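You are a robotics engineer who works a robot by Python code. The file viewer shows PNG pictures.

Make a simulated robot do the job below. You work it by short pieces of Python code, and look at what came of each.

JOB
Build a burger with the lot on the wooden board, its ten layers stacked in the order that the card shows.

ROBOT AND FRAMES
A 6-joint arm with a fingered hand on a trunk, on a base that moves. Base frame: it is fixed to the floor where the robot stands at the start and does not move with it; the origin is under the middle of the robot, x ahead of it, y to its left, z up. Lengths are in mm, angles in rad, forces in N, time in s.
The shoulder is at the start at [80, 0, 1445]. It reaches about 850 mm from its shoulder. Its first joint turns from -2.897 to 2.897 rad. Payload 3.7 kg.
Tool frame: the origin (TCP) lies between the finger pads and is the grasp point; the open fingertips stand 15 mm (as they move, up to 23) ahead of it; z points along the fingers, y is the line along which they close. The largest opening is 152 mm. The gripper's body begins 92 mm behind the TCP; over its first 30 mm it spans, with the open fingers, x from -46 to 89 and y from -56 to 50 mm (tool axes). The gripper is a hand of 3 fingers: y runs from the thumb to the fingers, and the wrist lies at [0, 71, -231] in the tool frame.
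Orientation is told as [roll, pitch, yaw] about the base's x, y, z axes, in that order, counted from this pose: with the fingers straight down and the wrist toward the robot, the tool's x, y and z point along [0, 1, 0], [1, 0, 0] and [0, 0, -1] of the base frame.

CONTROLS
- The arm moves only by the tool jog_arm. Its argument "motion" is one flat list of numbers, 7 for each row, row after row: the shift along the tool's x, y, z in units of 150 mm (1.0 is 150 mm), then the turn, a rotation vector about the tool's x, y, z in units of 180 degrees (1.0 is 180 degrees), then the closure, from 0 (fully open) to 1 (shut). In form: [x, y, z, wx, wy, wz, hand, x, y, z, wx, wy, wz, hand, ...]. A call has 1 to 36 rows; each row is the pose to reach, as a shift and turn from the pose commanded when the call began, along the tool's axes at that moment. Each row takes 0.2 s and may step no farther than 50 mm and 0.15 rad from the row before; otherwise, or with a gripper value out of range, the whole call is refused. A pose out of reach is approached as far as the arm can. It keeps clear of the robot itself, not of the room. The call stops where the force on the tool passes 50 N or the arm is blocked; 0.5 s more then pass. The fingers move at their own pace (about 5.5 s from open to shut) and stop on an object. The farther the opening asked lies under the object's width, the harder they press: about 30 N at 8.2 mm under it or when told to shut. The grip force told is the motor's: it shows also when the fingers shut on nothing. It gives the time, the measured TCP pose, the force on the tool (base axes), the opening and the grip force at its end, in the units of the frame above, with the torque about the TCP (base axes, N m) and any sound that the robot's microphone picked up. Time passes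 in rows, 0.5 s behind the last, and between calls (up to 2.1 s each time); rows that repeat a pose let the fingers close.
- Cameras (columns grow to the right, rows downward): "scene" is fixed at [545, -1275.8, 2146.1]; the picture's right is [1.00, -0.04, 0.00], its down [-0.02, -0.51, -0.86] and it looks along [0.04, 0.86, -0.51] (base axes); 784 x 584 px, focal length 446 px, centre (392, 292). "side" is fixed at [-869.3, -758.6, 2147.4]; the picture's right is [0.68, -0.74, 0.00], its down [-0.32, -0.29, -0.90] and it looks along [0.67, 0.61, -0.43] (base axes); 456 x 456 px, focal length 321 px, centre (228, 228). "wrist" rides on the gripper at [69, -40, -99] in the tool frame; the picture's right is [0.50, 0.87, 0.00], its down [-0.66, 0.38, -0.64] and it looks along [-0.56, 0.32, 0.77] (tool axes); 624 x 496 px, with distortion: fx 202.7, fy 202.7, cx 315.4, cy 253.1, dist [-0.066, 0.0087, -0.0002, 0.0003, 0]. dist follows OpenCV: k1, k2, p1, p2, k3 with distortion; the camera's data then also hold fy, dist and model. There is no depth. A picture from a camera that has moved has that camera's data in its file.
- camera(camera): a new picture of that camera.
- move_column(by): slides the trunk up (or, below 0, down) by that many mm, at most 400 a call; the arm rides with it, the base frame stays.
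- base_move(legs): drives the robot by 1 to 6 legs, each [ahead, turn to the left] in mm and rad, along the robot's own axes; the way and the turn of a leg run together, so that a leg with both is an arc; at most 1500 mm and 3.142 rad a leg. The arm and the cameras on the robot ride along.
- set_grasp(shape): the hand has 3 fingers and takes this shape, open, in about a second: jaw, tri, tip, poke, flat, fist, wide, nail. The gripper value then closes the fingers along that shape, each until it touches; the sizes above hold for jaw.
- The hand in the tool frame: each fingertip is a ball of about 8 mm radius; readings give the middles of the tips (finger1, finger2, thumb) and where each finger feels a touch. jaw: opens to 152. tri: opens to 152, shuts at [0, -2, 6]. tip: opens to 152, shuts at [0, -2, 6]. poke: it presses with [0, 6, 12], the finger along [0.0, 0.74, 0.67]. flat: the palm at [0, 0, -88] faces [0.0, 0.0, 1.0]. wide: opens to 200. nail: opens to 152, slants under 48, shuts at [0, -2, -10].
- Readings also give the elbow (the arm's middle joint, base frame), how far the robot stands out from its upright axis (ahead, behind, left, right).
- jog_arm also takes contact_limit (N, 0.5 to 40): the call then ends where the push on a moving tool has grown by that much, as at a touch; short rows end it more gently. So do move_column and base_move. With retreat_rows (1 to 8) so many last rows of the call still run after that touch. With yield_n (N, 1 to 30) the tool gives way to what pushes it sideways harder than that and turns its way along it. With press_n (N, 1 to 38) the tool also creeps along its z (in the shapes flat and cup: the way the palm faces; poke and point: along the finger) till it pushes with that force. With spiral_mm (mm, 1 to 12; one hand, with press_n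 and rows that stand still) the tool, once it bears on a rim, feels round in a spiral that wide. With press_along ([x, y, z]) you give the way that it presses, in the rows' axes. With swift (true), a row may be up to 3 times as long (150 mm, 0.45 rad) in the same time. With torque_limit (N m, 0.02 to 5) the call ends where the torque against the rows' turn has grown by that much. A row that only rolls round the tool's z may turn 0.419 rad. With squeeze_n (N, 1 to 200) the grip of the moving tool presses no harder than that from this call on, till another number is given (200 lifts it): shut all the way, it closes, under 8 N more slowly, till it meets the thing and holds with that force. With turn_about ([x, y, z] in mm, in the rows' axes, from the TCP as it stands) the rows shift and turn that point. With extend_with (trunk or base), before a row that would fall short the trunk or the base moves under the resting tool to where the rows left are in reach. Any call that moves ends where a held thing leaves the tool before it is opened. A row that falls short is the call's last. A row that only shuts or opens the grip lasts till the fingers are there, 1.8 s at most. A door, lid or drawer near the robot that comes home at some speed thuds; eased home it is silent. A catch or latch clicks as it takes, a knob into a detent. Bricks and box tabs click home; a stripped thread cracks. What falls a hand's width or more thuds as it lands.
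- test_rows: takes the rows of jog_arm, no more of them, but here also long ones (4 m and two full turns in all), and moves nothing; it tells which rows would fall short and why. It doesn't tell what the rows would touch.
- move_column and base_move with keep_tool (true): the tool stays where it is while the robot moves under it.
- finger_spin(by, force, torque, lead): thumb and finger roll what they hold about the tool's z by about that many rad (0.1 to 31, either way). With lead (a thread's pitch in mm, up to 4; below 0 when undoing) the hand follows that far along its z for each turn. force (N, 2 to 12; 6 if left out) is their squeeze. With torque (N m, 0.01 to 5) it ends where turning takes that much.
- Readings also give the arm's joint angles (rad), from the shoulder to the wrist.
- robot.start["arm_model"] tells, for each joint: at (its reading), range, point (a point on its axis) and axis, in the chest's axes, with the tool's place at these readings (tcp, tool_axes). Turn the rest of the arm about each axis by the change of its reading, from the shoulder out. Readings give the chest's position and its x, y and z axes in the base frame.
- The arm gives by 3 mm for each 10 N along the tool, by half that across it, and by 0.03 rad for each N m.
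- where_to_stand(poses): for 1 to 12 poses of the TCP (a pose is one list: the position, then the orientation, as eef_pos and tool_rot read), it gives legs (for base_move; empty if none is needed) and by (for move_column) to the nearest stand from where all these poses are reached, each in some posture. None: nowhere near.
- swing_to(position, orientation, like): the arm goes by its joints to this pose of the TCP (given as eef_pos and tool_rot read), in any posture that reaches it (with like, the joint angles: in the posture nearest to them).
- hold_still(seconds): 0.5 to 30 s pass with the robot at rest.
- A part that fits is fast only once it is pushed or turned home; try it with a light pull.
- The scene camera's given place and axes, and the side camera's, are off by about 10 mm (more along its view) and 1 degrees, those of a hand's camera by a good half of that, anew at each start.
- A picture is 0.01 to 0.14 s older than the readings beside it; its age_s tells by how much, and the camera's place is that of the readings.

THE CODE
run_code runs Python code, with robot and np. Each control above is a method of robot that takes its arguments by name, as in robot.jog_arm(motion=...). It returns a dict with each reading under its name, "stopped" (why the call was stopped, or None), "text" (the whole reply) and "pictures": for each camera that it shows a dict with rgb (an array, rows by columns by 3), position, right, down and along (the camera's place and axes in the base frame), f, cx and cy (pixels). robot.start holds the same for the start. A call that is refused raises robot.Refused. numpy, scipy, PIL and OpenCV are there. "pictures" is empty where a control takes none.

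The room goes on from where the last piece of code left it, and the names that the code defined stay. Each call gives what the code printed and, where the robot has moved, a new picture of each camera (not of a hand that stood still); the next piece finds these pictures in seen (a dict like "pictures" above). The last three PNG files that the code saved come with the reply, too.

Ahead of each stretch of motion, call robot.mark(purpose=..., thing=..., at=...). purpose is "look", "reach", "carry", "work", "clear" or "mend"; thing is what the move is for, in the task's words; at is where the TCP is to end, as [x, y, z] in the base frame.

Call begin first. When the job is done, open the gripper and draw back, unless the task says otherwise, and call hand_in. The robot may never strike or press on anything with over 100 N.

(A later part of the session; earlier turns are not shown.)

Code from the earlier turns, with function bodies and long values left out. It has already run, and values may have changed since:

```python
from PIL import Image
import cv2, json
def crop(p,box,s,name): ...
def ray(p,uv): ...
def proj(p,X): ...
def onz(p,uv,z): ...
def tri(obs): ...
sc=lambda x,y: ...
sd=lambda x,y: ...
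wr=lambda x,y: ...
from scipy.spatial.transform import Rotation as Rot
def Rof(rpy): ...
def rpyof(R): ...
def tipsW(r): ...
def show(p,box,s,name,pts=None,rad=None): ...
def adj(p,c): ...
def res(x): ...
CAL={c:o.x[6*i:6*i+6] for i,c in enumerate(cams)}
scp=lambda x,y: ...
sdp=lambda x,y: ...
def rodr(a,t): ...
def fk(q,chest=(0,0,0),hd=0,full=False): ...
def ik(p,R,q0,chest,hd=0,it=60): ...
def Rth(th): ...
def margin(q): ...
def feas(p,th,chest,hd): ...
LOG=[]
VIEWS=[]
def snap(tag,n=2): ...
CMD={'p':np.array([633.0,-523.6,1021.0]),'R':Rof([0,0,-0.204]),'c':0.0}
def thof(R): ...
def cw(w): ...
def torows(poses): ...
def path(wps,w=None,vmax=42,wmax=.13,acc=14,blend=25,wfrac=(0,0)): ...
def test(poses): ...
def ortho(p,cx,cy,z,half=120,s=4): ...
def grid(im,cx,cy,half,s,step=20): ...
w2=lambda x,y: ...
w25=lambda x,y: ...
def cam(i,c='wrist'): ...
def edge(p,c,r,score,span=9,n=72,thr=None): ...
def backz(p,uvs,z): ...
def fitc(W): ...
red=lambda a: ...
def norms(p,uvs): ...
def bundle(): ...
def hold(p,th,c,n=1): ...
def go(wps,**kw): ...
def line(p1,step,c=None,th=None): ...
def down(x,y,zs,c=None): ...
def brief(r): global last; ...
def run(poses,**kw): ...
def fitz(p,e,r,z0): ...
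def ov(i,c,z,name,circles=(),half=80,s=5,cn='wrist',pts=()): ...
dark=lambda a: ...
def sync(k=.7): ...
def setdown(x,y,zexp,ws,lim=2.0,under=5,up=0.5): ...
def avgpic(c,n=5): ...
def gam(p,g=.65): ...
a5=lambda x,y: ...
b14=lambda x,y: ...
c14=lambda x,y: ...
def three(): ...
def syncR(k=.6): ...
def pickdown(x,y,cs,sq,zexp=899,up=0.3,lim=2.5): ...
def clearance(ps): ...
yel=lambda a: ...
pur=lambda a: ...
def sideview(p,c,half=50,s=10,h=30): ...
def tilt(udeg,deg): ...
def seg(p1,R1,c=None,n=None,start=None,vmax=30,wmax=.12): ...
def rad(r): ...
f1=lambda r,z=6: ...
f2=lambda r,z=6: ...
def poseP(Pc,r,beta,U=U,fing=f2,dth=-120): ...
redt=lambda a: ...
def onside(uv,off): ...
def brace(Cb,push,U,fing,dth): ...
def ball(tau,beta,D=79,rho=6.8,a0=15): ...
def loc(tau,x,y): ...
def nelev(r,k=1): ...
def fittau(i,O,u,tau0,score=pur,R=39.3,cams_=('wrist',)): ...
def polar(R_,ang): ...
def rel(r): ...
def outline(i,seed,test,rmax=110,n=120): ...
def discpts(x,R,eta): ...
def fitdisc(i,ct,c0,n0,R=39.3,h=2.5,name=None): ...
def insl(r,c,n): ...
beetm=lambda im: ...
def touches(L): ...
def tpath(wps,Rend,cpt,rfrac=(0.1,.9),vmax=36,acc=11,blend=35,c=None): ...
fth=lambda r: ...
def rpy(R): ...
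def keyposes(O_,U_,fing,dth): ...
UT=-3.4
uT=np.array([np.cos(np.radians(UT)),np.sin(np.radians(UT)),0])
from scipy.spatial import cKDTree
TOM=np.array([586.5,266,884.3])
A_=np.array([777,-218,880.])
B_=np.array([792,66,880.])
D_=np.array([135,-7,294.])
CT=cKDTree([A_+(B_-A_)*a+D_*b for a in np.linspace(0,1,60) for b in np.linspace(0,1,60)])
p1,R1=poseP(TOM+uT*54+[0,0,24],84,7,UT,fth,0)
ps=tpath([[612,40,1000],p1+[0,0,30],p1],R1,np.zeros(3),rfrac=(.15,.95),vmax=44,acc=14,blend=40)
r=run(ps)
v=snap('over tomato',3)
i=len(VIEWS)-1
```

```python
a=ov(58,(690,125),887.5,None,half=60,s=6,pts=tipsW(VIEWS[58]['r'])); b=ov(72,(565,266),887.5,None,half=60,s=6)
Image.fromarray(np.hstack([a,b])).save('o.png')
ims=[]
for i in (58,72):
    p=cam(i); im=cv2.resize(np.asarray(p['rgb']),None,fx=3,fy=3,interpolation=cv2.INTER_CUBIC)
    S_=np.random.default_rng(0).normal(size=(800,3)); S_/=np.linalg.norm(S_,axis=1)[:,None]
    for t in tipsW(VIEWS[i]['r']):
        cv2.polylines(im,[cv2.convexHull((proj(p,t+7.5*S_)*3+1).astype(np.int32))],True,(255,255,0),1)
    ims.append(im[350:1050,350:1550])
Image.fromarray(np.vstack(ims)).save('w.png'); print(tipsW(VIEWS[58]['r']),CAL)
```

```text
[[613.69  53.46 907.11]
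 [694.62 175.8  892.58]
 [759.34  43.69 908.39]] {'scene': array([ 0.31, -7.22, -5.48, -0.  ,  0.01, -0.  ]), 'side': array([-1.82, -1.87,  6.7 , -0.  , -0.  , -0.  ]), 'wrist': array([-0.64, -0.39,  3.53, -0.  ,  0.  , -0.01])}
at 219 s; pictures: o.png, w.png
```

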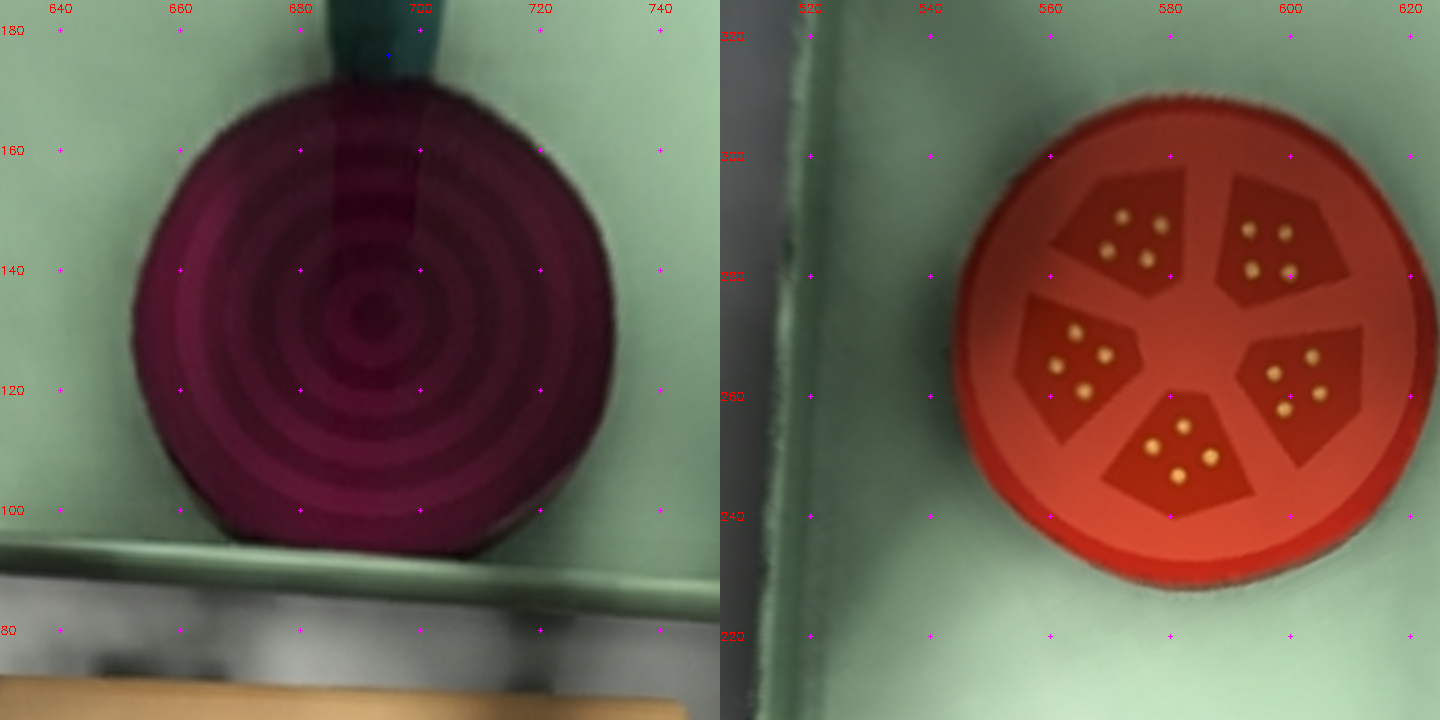

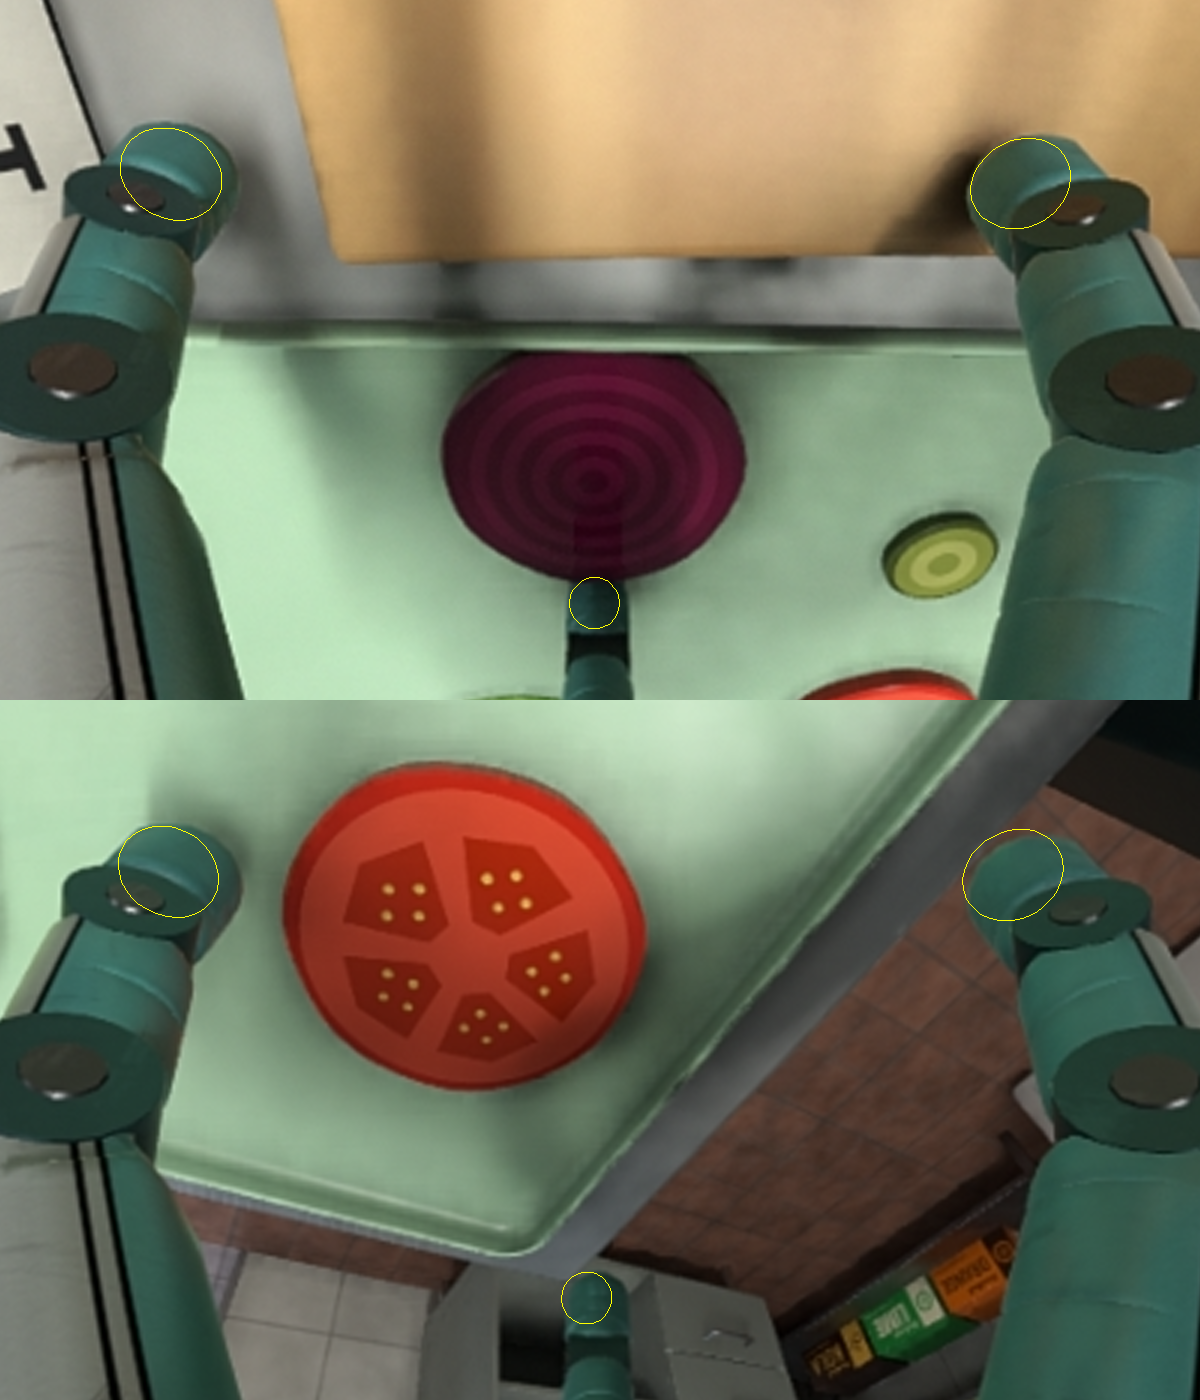

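```python
Ms=[];Ps=[]
for k in range(40,len(VIEWS)):
    L=VIEWS[k]['r']; q=cam(k); Rk=Rof(L['tool_rot']); Ps.append(Rk.T@(np.array(q['position'])-L['eef_pos'])); Ms.append(Rk.T@np.array([q['right'],q['down'],q['along']]).T)
PM=np.mean(Ps,0); MM=Rot.from_matrix(Ms).mean().as_matrix(); print(PM,np.std(Ps,0))
cam0=cam
def cam(i,c='wrist'):
    q=dict(cam0(i,c))
    if c=='wrist':
        L=VIEWS[i]['r']; Rk=Rof(L['tool_rot']); M=Rk@MM; q.update(position=np.array(L['eef_pos'])+Rk@PM,right=M[:,0],down=M[:,1],along=M[:,2])
    return q
def tom(i,c):
    p=cam(i); x,e=fitc(backz(p,edge(p,[c[0],c[1],890.8],39.5,redt),890.8)); return x,e
x,e=tom(72,TOM); print(x,e)
sT=np.cross([0,0,1],uT); off=(np.r_[x[:2],0]-tipsW(last)[2])@sT; print('side',off,'dist',(tipsW(last)[2]-np.r_[x[:2],0])@uT)
assert abs(off)<4
p1=CMD['p']+sT*off; R1=CMD['R']; push=26
ps=[(p1-[0,0,d],R1,0) for d in (4,9,12.5,14.5,16,17.5,19,20.5)]; e=ps[-1][0]+[0,0,.9]
ps+=[(e-uT*d,R1,0) for d in (0,4,9,14,19,23,25.5,26)]
robot.mark(purpose='work',thing='tomato',at=(p1-uT*push-[0,0,15.5]).round(1).tolist())
r=run(ps,contact_limit=2.2,retreat_rows=8); print(rad(r),tipsW(r),touches(r))
CMD['p']=np.array([*(p1-uT*push)[:2],r['eef_pos'][2]]); sync(.5)
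v=snap('tomato braced',3); i=len(VIEWS)-1
x,e=tom(i,TOM-uT*20); print(x,e,'side',(np.r_[x[:2],0]-tipsW(last)[2])@sT,'dist',(tipsW(last)[2]-np.r_[x[:2],0])@uT)
ov(i,(570,268),890.8,'o.png',circles=[x],half=70,s=7,pts=tipsW(r));
```

```text
[ 66.55 -38.25 -97.11] [0.79 0.85 0.58]
[586.42 266.73  39.54] 0.2453464145329356
side 0.9420906711403949 dist 53.234513044305864
{'stopped': None, 't': 223.4, 'eef_pos': [531.9, 268.6, 909.3], 'tool_rot': [0.003, -0.12, 3.08], 'ft_force': [0.1, 0.2, 0.4], 'torque': [-0.01, -0.01, 0.03], 'width': 150.9, 'grip_force': 0.0, 'fingertips': [[73.2, 41.9, 6.0], [-73.3, 42.0, 5.4], [-0.3, -83.4, 6.3]], 'joint angles': [-1.419, 0.119, 0.0, 1.602, -0.552, -1.541, -1.899], 'a touch in row 8; it went on from row 9': '', 'chest position': [293.1, -28.1, 1476.6]}
rows 16 err [-0.11 -1.58  4.41]
[84.3 84.5 83.4] [[485.18 198.12 908.58]
 [494.12 344.35 908.75]
 [613.81 263.83 893.06]] [None, None, None]
view 73 tomato braced
[565.68 267.06  39.83] 0.3037817221465531 side 0.3660237580311787 dist 48.23420773027143
at 223 s; pictures: scene, wrist, side, o.png
```

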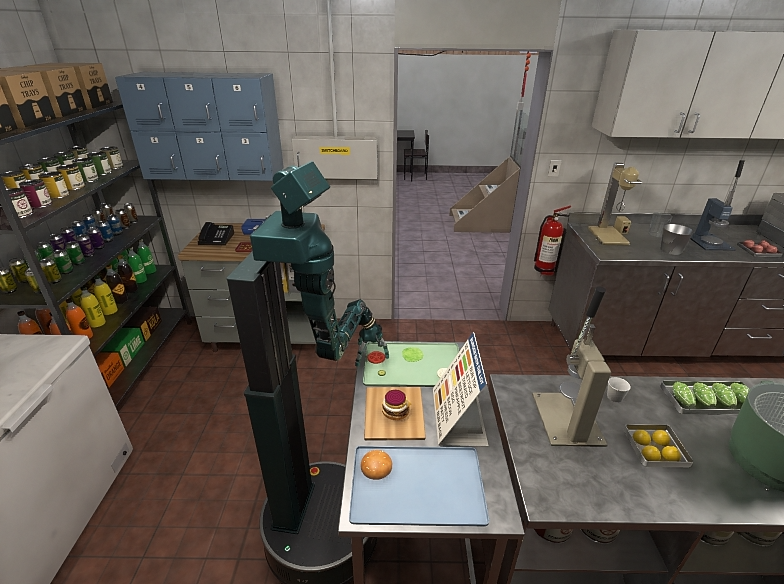

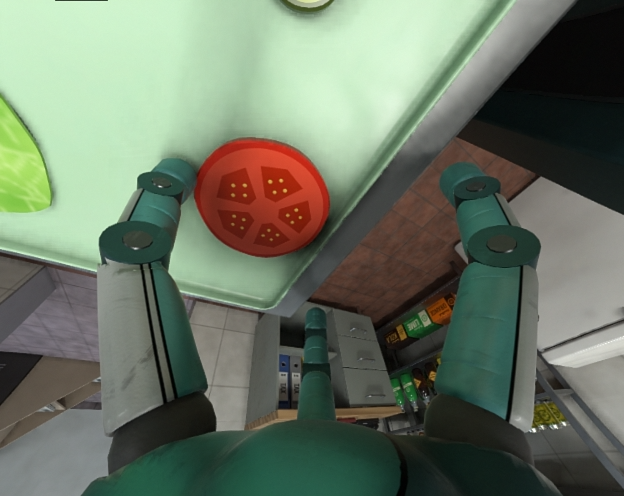

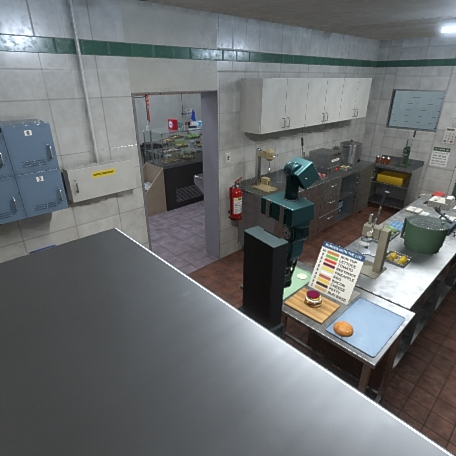

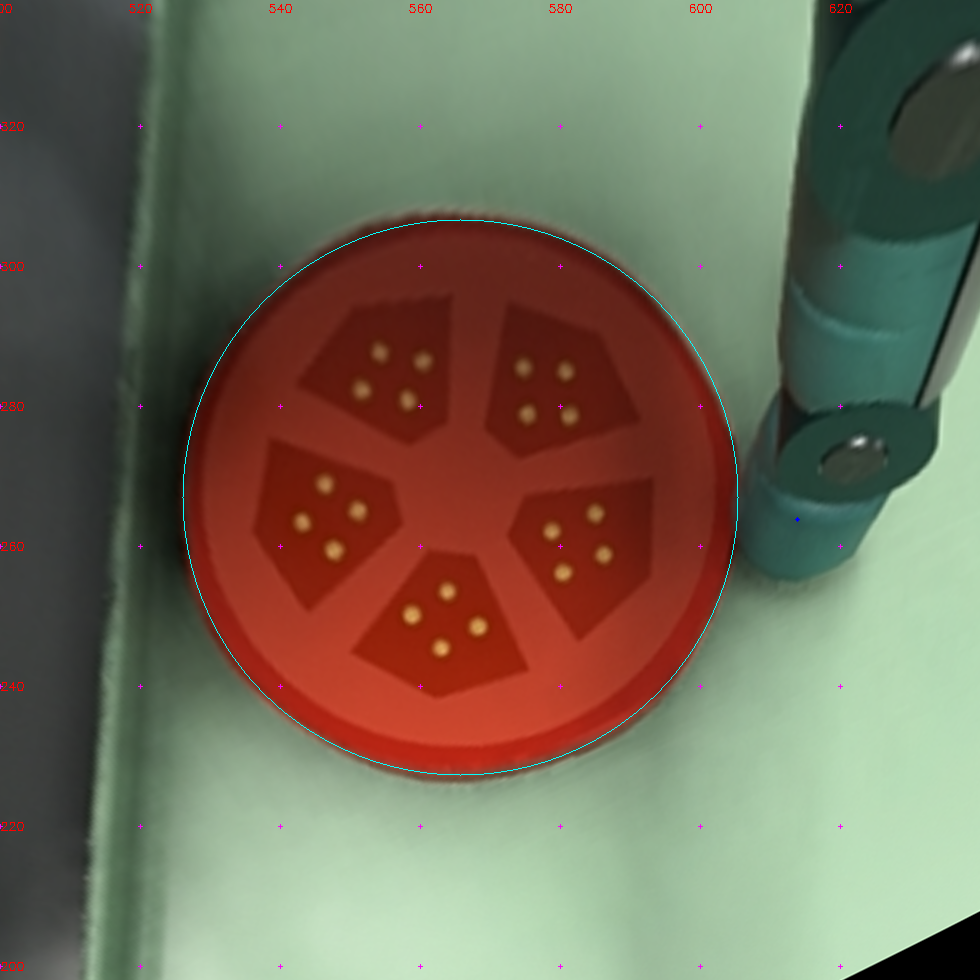

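```python
p0=CMD['p'].copy(); R1=CMD['R']
ps=[(p0-uT*d-[0,0,z],R1,0) for d,z in ((1.8,.8),(3.5,.9),(5.0,.9),(5.0,.9))]
robot.mark(purpose='work',thing='tomato',at=ps[-1][0].round(1).tolist())
r=run(ps); print(rad(r),tipsW(r),touches(r),nelev(r,2))
v=snap('tomato preload',3); i=len(VIEWS)-1
x,e=tom(i,TOM-uT*24); print(x,e,'side',(np.r_[x[:2],0]-tipsW(last)[2])@sT,'dist',(tipsW(last)[2]-np.r_[x[:2],0])@uT)
ov(i,(570,268),890.8,'o.png',circles=[x],half=70,s=7,pts=tipsW(r));
```

```text
{'stopped': None, 't': 224.3, 'eef_pos': [528.6, 270.0, 907.7], 'tool_rot': [0.002, -0.119, 3.081], 'ft_force': [1.1, -0.3, -0.2], 'torque': [-0.03, -0.04, 0.0], 'width': 150.9, 'grip_force': 0.0, 'fingertips': [[73.2, 41.9, 6.0], [-73.3, 42.0, 5.4], [-0.3, -83.4, 6.3]], 'touch': [None, None, [0.1, -82.1, 11.1]], 'joint angles': [-1.433, 0.115, 0.0, 1.602, -0.555, -1.545, -1.883], 'chest position': [293.1, -28.2, 1476.6]}
rows 4 err [ 1.64  0.31 -0.7 ]
[84.3 84.5 83.4] [[481.95 199.48 906.86]
 [490.75 345.72 907.18]
 [610.53 265.32 891.54]] [None, None, (-1.3, 4.8)] (array([-1.88, -0.3 , -4.61]), -67.6)
view 74 tomato preload
[562.42 268.39  39.71] 0.29363589925480227 side 0.21315392467811892 dist 48.21079074833441
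at 224 s; pictures: scene, wrist, side, o.png
```

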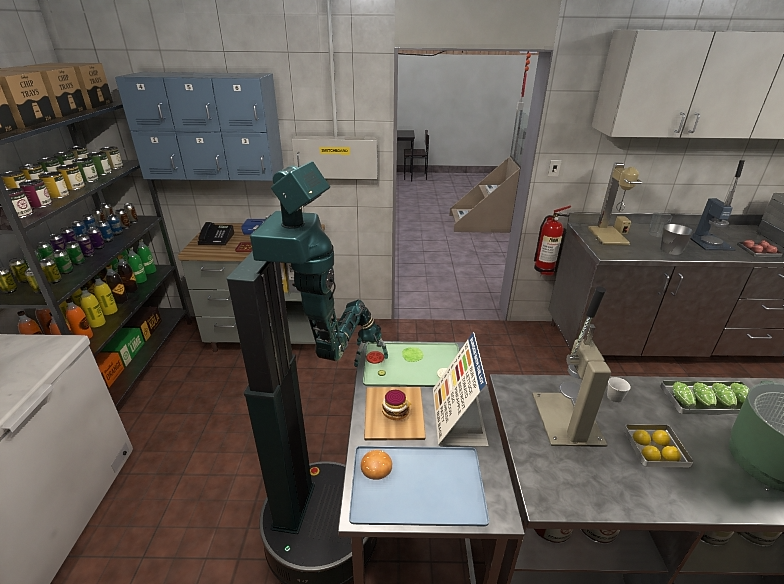

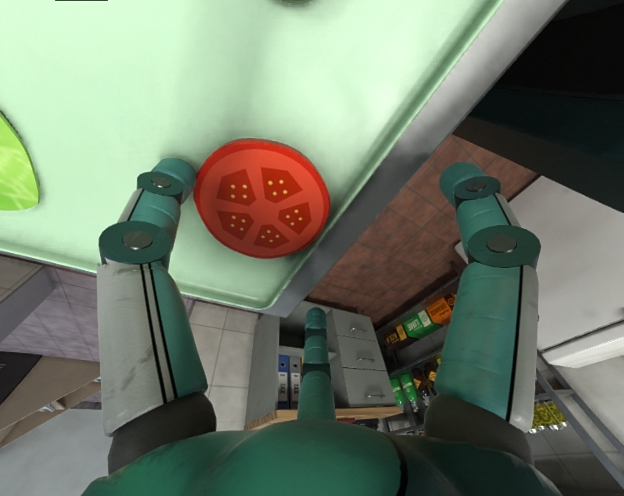

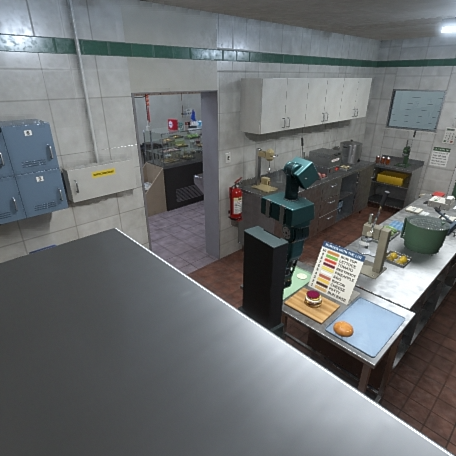

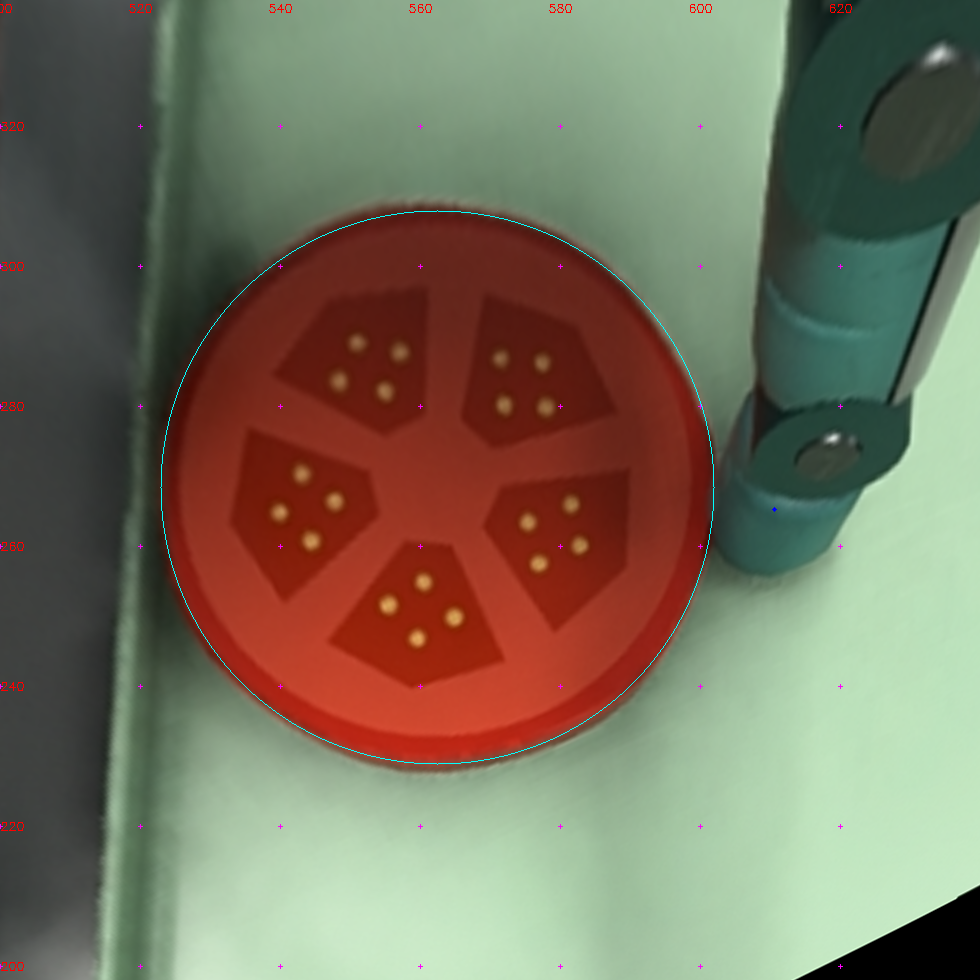

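```python
import linecache
u=uT; U=UT; sx=np.cross(u,[0,0,1])
PT=lambda P,r_,b: poseP(P,r_,b,UT,fth,0)
ballT=lambda t,b: ball(t,b,79.3,7.8,13)
Pb=CMD['p']+CMD['R']@fth(84)+[0,0,.8]; b0=ballT(0,7); O=Pb-u*b0[0]-[0,0,b0[1]]; print(Pb,b0,O)
ps=[(*PT(Pb+[0,0,dz]-u*ov_,84,7),0) for dz,ov_ in ((-.8,1.0),(-.6,1.7))]
TB=[(.7,7),(2,7.5),(4,9),(6.5,11),(9,14),(12,18),(15,22),(18,27),(21,32),(24,37),(26.5,42),(28,45)]
for k,(tau,be) in enumerate(TB):
    b=ballT(tau,be); ps.append((*PT(O+u*(b[0]-1.7-1.0*k/11)+[0,0,b[1]-.4],84,be),0))
assert 'every row' in test(ps)['text']
robot.mark(purpose='work',thing='tomato',at=ps[-1][0].round(1).tolist())
r=run(ps); print(rad(r),rel(r),touches(r),nelev(r,2))
v=snap('tomato rolled',2); i=len(VIEWS)-1
Image.fromarray(v['wrist']['rgb'][90:330,110:430]).resize((1280,960),Image.BICUBIC).save('w.png')
```

```text
[609.46 264.79 893.01] [86.9   8.25] [522.71 269.94 884.75]
test: every row is in reach
fingertips at the last pose, as now bent (base frame): [[506.0, 199.0, 1013.0], [515.0, 344.0, 1013.0], [600.0, 266.0, 924.0]]
{'stopped': None, 't': 227.6, 'eef_pos': [547.2, 269.0, 988.0], 'tool_rot': [0.001, -0.786, 3.079], 'ft_force': [1.7, 0.3, 0.6], 'torque': [0.02, -0.15, 0.0], 'width': 151.0, 'grip_force': 0.0, 'fingertips': [[73.2, 41.9, 6.0], [-73.3, 42.0, 5.4], [-0.3, -83.4, 6.3]], 'touch': [None, None, [0.1, -81.2, 13.4]], 'joint angles': [-1.023, 0.377, 0.0, 1.433, 0.07, -1.868, -2.239], 'chest position': [293.5, -28.1, 1476.6]}
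rows 14 err [ 2.56  0.36 -0.12]
[84.3 84.5 83.4] [(-9.5, 72.6, 128.7), (-8.8, -73.9, 129.1), (79.0, -0.6, 39.8)] [None, None, (-2.2, 7.1)] (array([-6.59,  0.01, -3.46]), -27.7)
view 75 tomato rolled
at 228 s; pictures: scene, wrist, side, w.png
```

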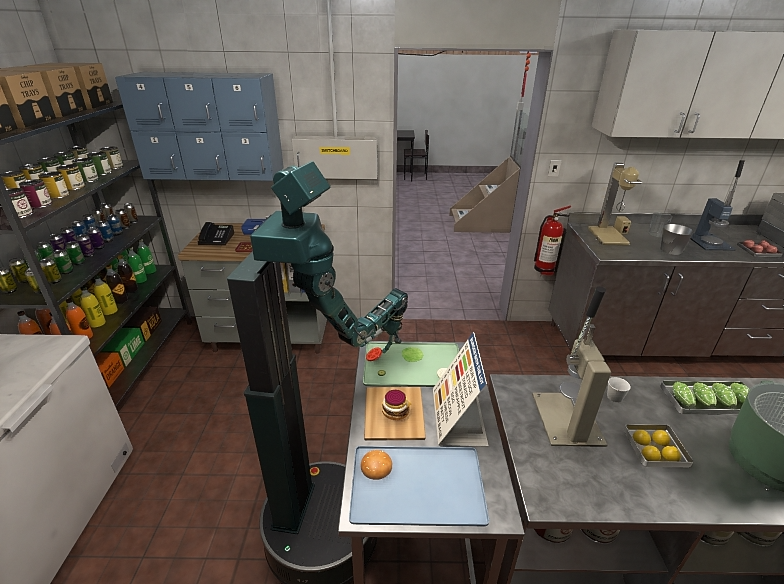

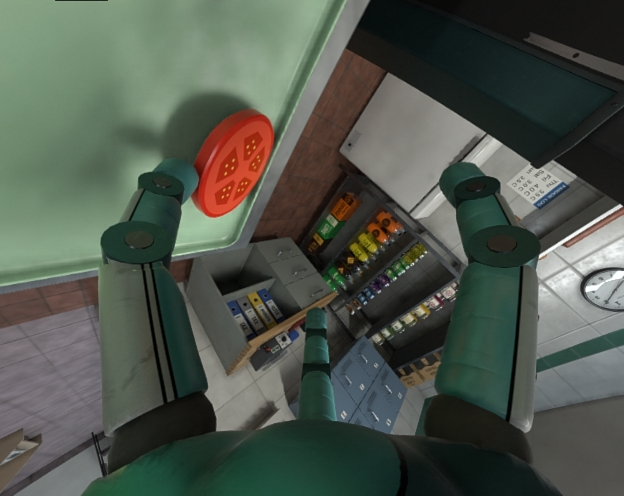

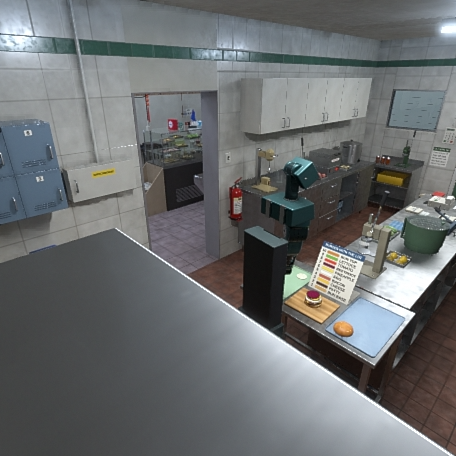

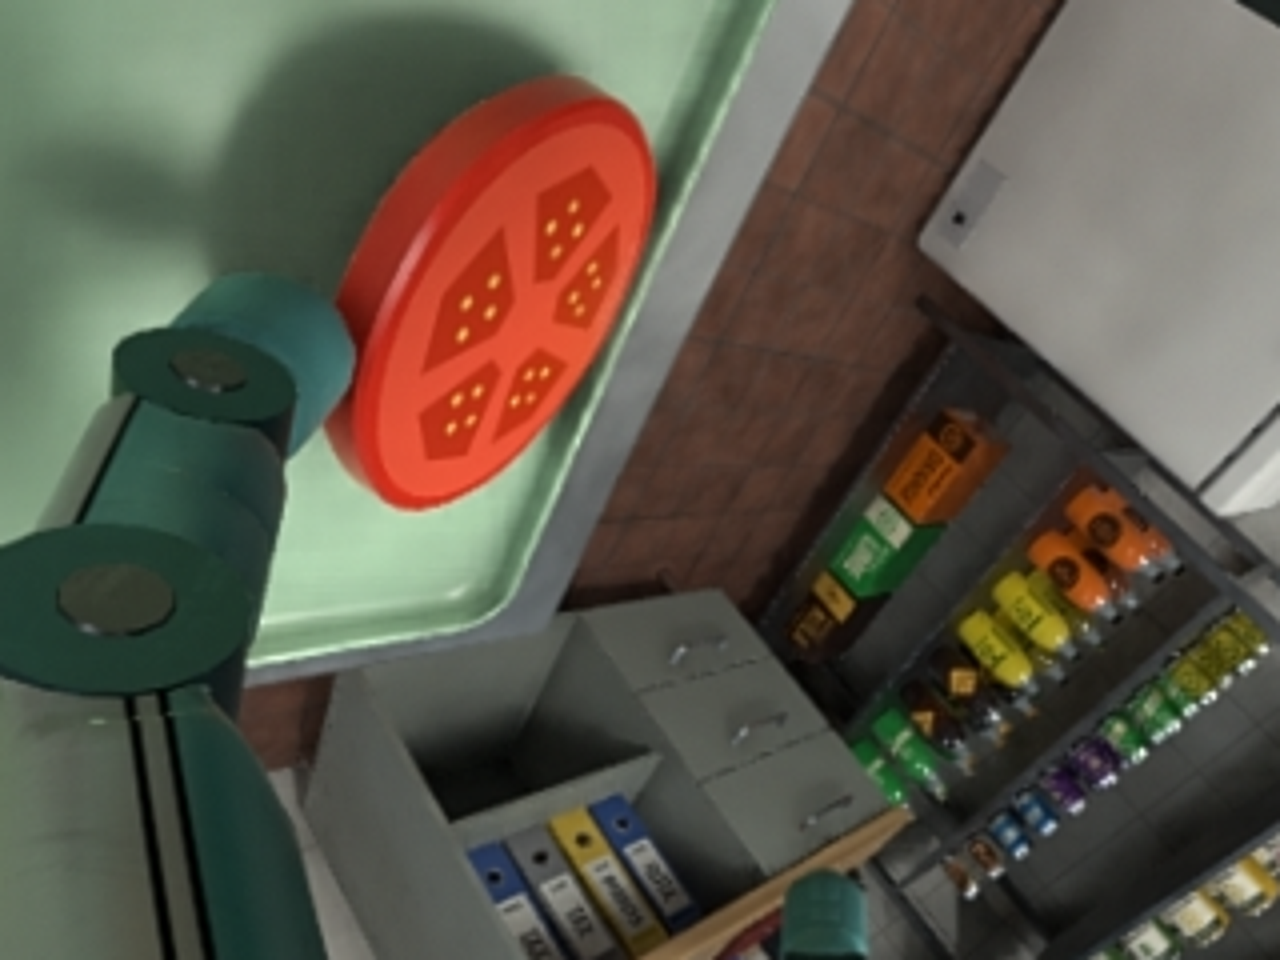

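```python
tomm=lambda im:(im[...,0]>2.2*im[...,1])&(im[...,0]>70)
def fitT(i,tau,name='f.png',seed=None):
    t=np.radians(tau); b=loc(tau,39.5,4); c0=O+u*b[0]+[0,0,b[1]]; p=cam(i)
    s_=seed or tuple(proj(p,c0+[0,0,3]).round().astype(int)); ct=outline(i,s_,tomm)
    im=np.asarray(p['rgb'],float); teal=cv2.dilate(((im[...,0]<.72*im[...,1])&(im[...,2]>.8*im[...,1])).astype(np.uint8),np.ones((7,7),np.uint8))
    ct=ct[teal[ct[:,1].astype(int),ct[:,0].astype(int)]==0]
    c,n,e=fitdisc(i,ct,c0,-u*np.sin(t)+[0,0,np.cos(t)],R=39.5,h=2.7,name=name)
    print('tau',round(np.degrees(np.arccos(n[2])),1),'n',n,'a,s,z',np.round([(c-O)@u,(c-O)@sx,c[2]-O[2]],1),'res',round(e,2),'tips',insl(VIEWS[i]['r'],c,n)); return c,n
fitT(75,28,None)
ps=[]
for tau,be in [(30,46),(33.5,47.5),(37,49),(40.5,50),(43.5,50)]:
    b=ballT(tau,be); ps.append((*PT(O+u*(b[0]-2.7)+[0,0,b[1]-.4],84,be),0))
assert 'every row' in test(ps)['text']
robot.mark(purpose='work',thing='tomato',at=ps[-1][0].round(1).tolist())
r=run(ps); print(rad(r),rel(r),touches(r),nelev(r,2))
v=snap('tomato rolled 2',2); i=len(VIEWS)-1
Image.fromarray(v['wrist']['rgb'][90:330,110:430]).resize((1280,960),Image.BICUBIC).save('w.png')
fitT(i,43)
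```

```text
tau 26.6 n [-0.45  0.02  0.89] a,s,z [34.  -2.2 21.3] res 0.56 tips [(74.9, 115.8), (72.8, 115.3), (48.5, -3.6)]
test: every row is in reach
fingertips at the last pose, as now bent (base frame): [[503.0, 199.0, 1037.0], [512.0, 345.0, 1036.0], [589.0, 267.0, 940.0]]
{'stopped': None, 't': 228.9, 'eef_pos': [539.6, 270.8, 1008.1], 'tool_rot': [0.004, -0.868, 3.077], 'ft_force': [1.2, -0.3, 1.2], 'torque': [0.01, -0.11, 0.01], 'width': 151.3, 'grip_force': 0.1, 'fingertips': [[73.2, 41.9, 6.0], [-73.3, 42.0, 5.4], [0.1, -85.3, 6.3]], 'touch': [None, None, [-0.1, -82.7, 11.7]], 'joint angles': [-1.004, 0.405, 0.0, 1.429, 0.138, -1.944, -2.234], 'chest position': [293.1, -28.2, 1476.6]}
rows 5 err [ 0.42  1.84 -0.72]
[84.3 84.5 85.3] [(-15.0, 71.2, 151.6), (-14.3, -75.3, 151.7), (67.1, -1.5, 54.2)] [None, None, (-2.6, 5.4)] (array([-5.78,  0.55, -1.51]), -14.6)
view 76 tomato rolled 2
tau 49.9 n [-0.62 -0.45  0.64] a,s,z [ 85.4  30.2 134.5] res 49.05 tips [(62.4, 90.3), (144.9, 19.2), (68.0, -56.2)]
at 229 s; pictures: scene, wrist, side, w.png, f.png
```

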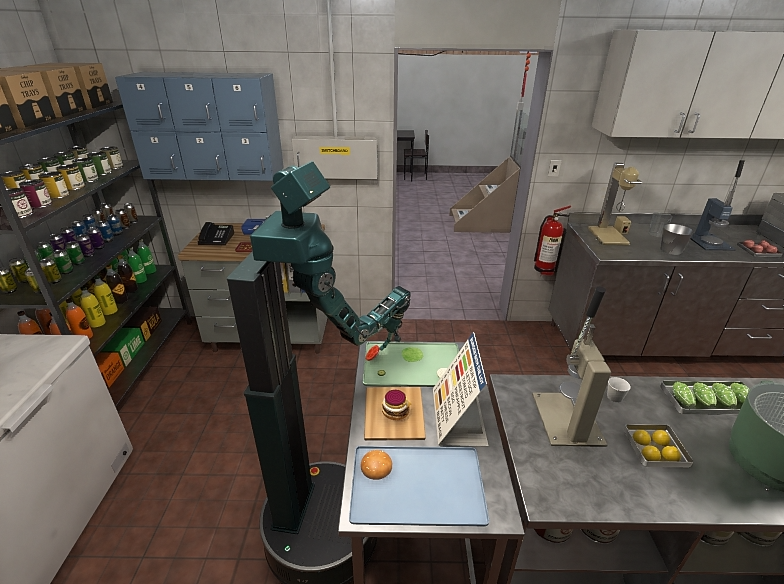

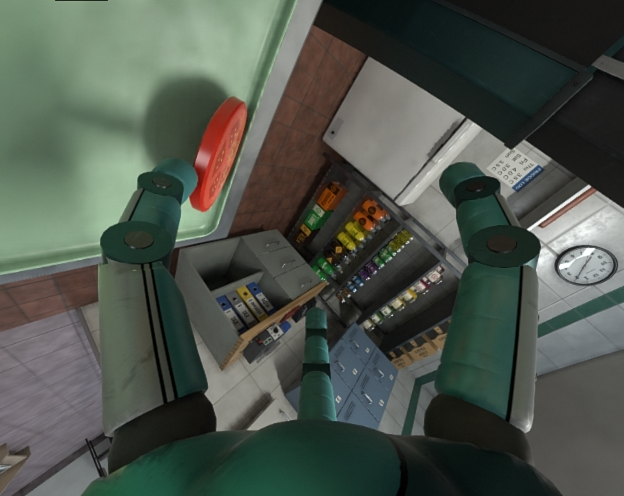

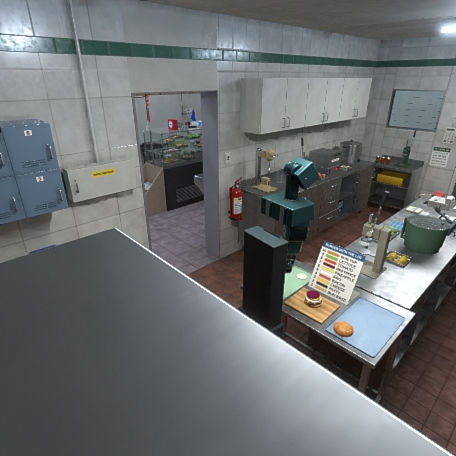

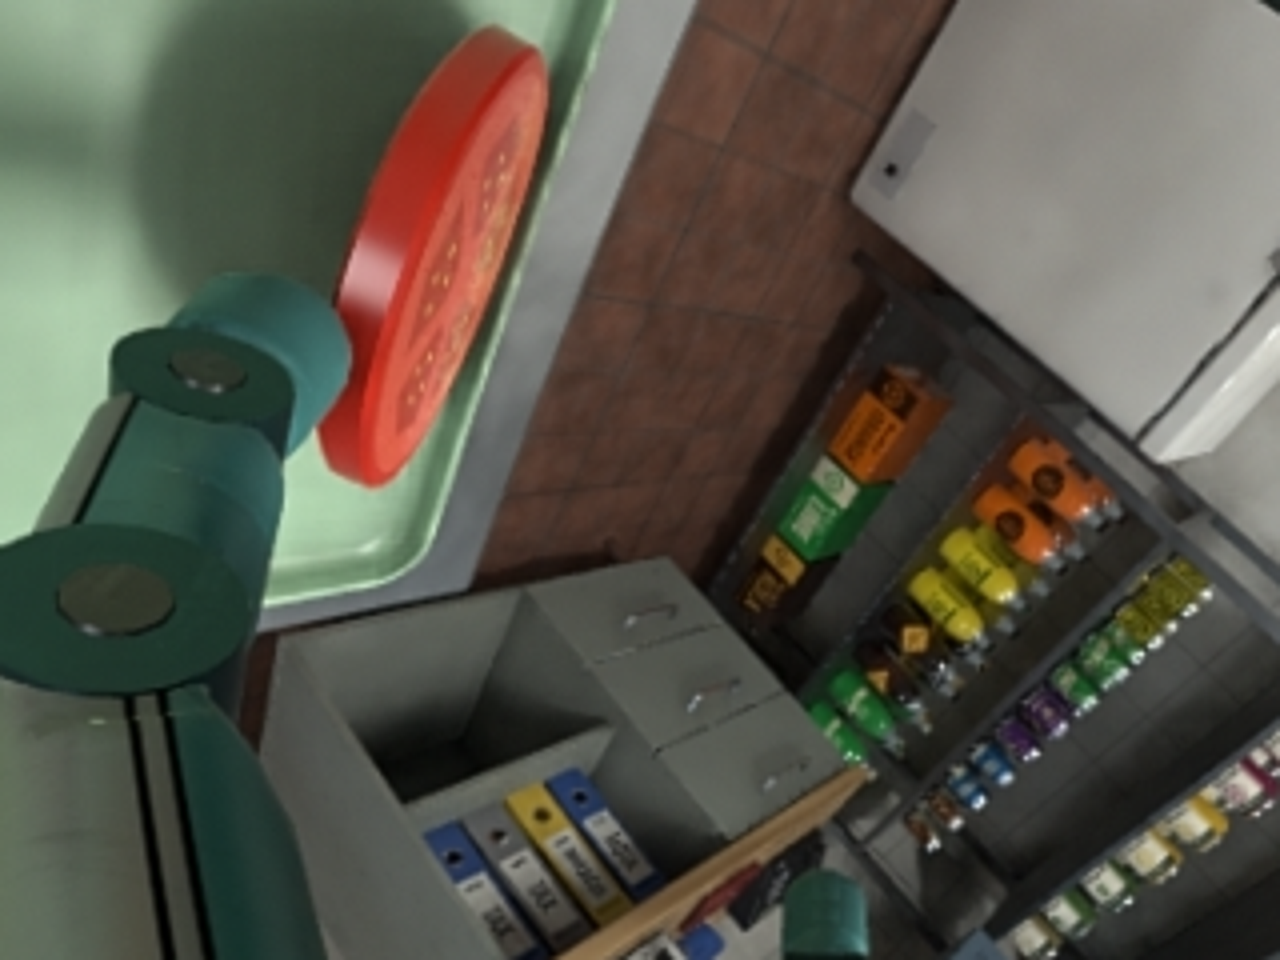

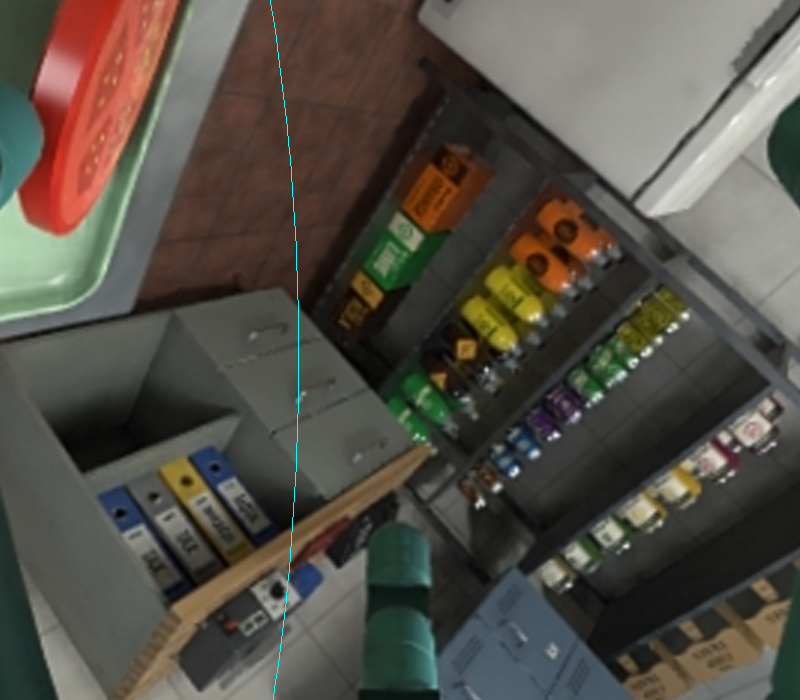

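```python
tomm=lambda im:(im[...,0]>1.25*im[...,1])&(im[...,0]>95)
fitT(75,28,None);fitT(76,43)
print([ (L['t'],L['ft_force'],L['torque']) for L in LOG if 189<L['t']<199])
ims=[np.asarray(VIEWS[k]['wrist']['rgb'])[170:380,220:410] for k in (59,60,61)]
Image.fromarray(np.hstack(ims)).resize((190*9,630),Image.BICUBIC).save('w.png')
```

```text
tau 25.9 n [-0.44  0.01  0.9 ] a,s,z [34.6 -1.2 22.8] res 0.43 tips [(72.4, 115.6), (74.8, 113.4), (47.4, -4.2)]
tau 41.9 n [-0.67  0.02  0.74] a,s,z [27.5 -2.4 30.9] res 0.37 tips [(86.7, 119.5), (89.8, 116.6), (45.1, -9.1)]
[(189.9, [-0.1, -0.4, 0.0], [0.03, 0.01, -0.04]), (193.5, [0.0, 2.1, 0.3], [0.16, -0.01, 0.02]), (195.0, [0.5, 0.6, 1.5], [0.05, 0.01, -0.01]), (197.9, [-0.2, 0.8, 0.0], [0.01, -0.02, 0.03])]
at 229 s; pictures: f.png, w.png
```

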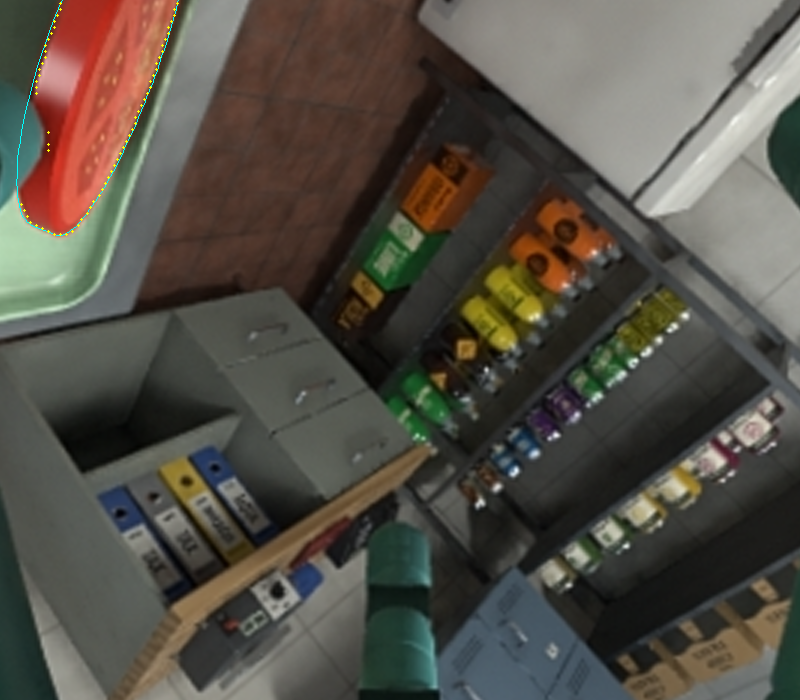

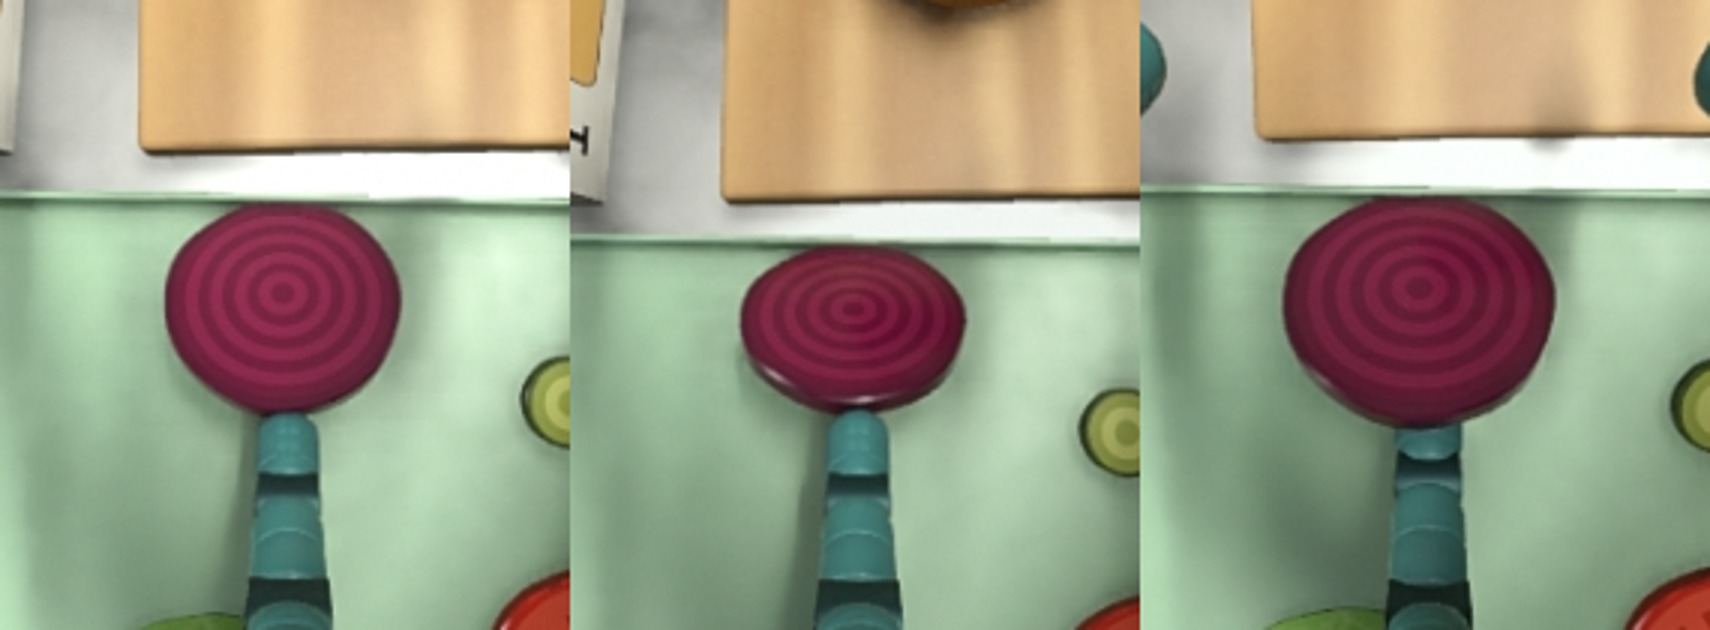

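```python
O=O-u*1.8
Pn=CMD['p']+CMD['R']@fth(84); d=Pn-O; print(np.hypot(d@u,d[2]),np.degrees(np.arctan2(d[2],d@u)))
ps=[(*PT(polar(R_,an),84,be),0) for R_,an,be in [(84,39.5,49.5),(81.5,37,47),(80,32.5,43),(79.5,27,38),(79.5,24,34)]]
assert 'every row' in test(ps)['text']
robot.mark(purpose='work',thing='tomato',at=ps[-1][0].round(1).tolist())
r=run(ps); print(rad(r),rel(r),touches(r),nelev(r,2))
v=snap('tomato ladder',2); i=len(VIEWS)-1
Image.fromarray(v['wrist']['rgb'][90:330,110:430]).resize((1280,960),Image.BICUBIC).save('w.png')
fitT(i,35,None)
```

```text
87.76771090626266 39.530996187227665
test: every row is in reach
fingertips at the last pose, as now bent (base frame): [[485.0, 200.0, 987.0], [494.0, 346.0, 987.0], [594.0, 266.0, 916.0]]
{'stopped': None, 't': 230.3, 'eef_pos': [527.9, 271.4, 968.3], 'tool_rot': [0.002, -0.592, 3.079], 'ft_force': [0.5, -0.3, -0.7], 'torque': [-0.02, 0.02, 0.0], 'width': 151.3, 'grip_force': 0.1, 'fingertips': [[73.2, 41.9, 6.0], [-73.3, 42.0, 5.4], [-0.6, -84.3, 5.9]], 'joint angles': [-1.148, 0.267, 0.0, 1.599, -0.094, -1.808, -2.159], 'chest position': [292.6, -28.2, 1476.6]}
rows 5 err [ 0.65  1.73 -0.74]
[84.3 84.5 84.3] [(-31.4, 71.3, 102.1), (-30.8, -75.2, 102.4), (73.6, -2.1, 31.6)] [None, None, None] None
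view 77 tomato ladder
tau 31.8 n [-0.53  0.02  0.85] a,s,z [33.1 -2.5 24. ] res 0.71 tips [(74.0, 101.1), (74.9, 99.5), (38.4, -14.9)]
at 230 s; pictures: scene, wrist, side, w.png
```

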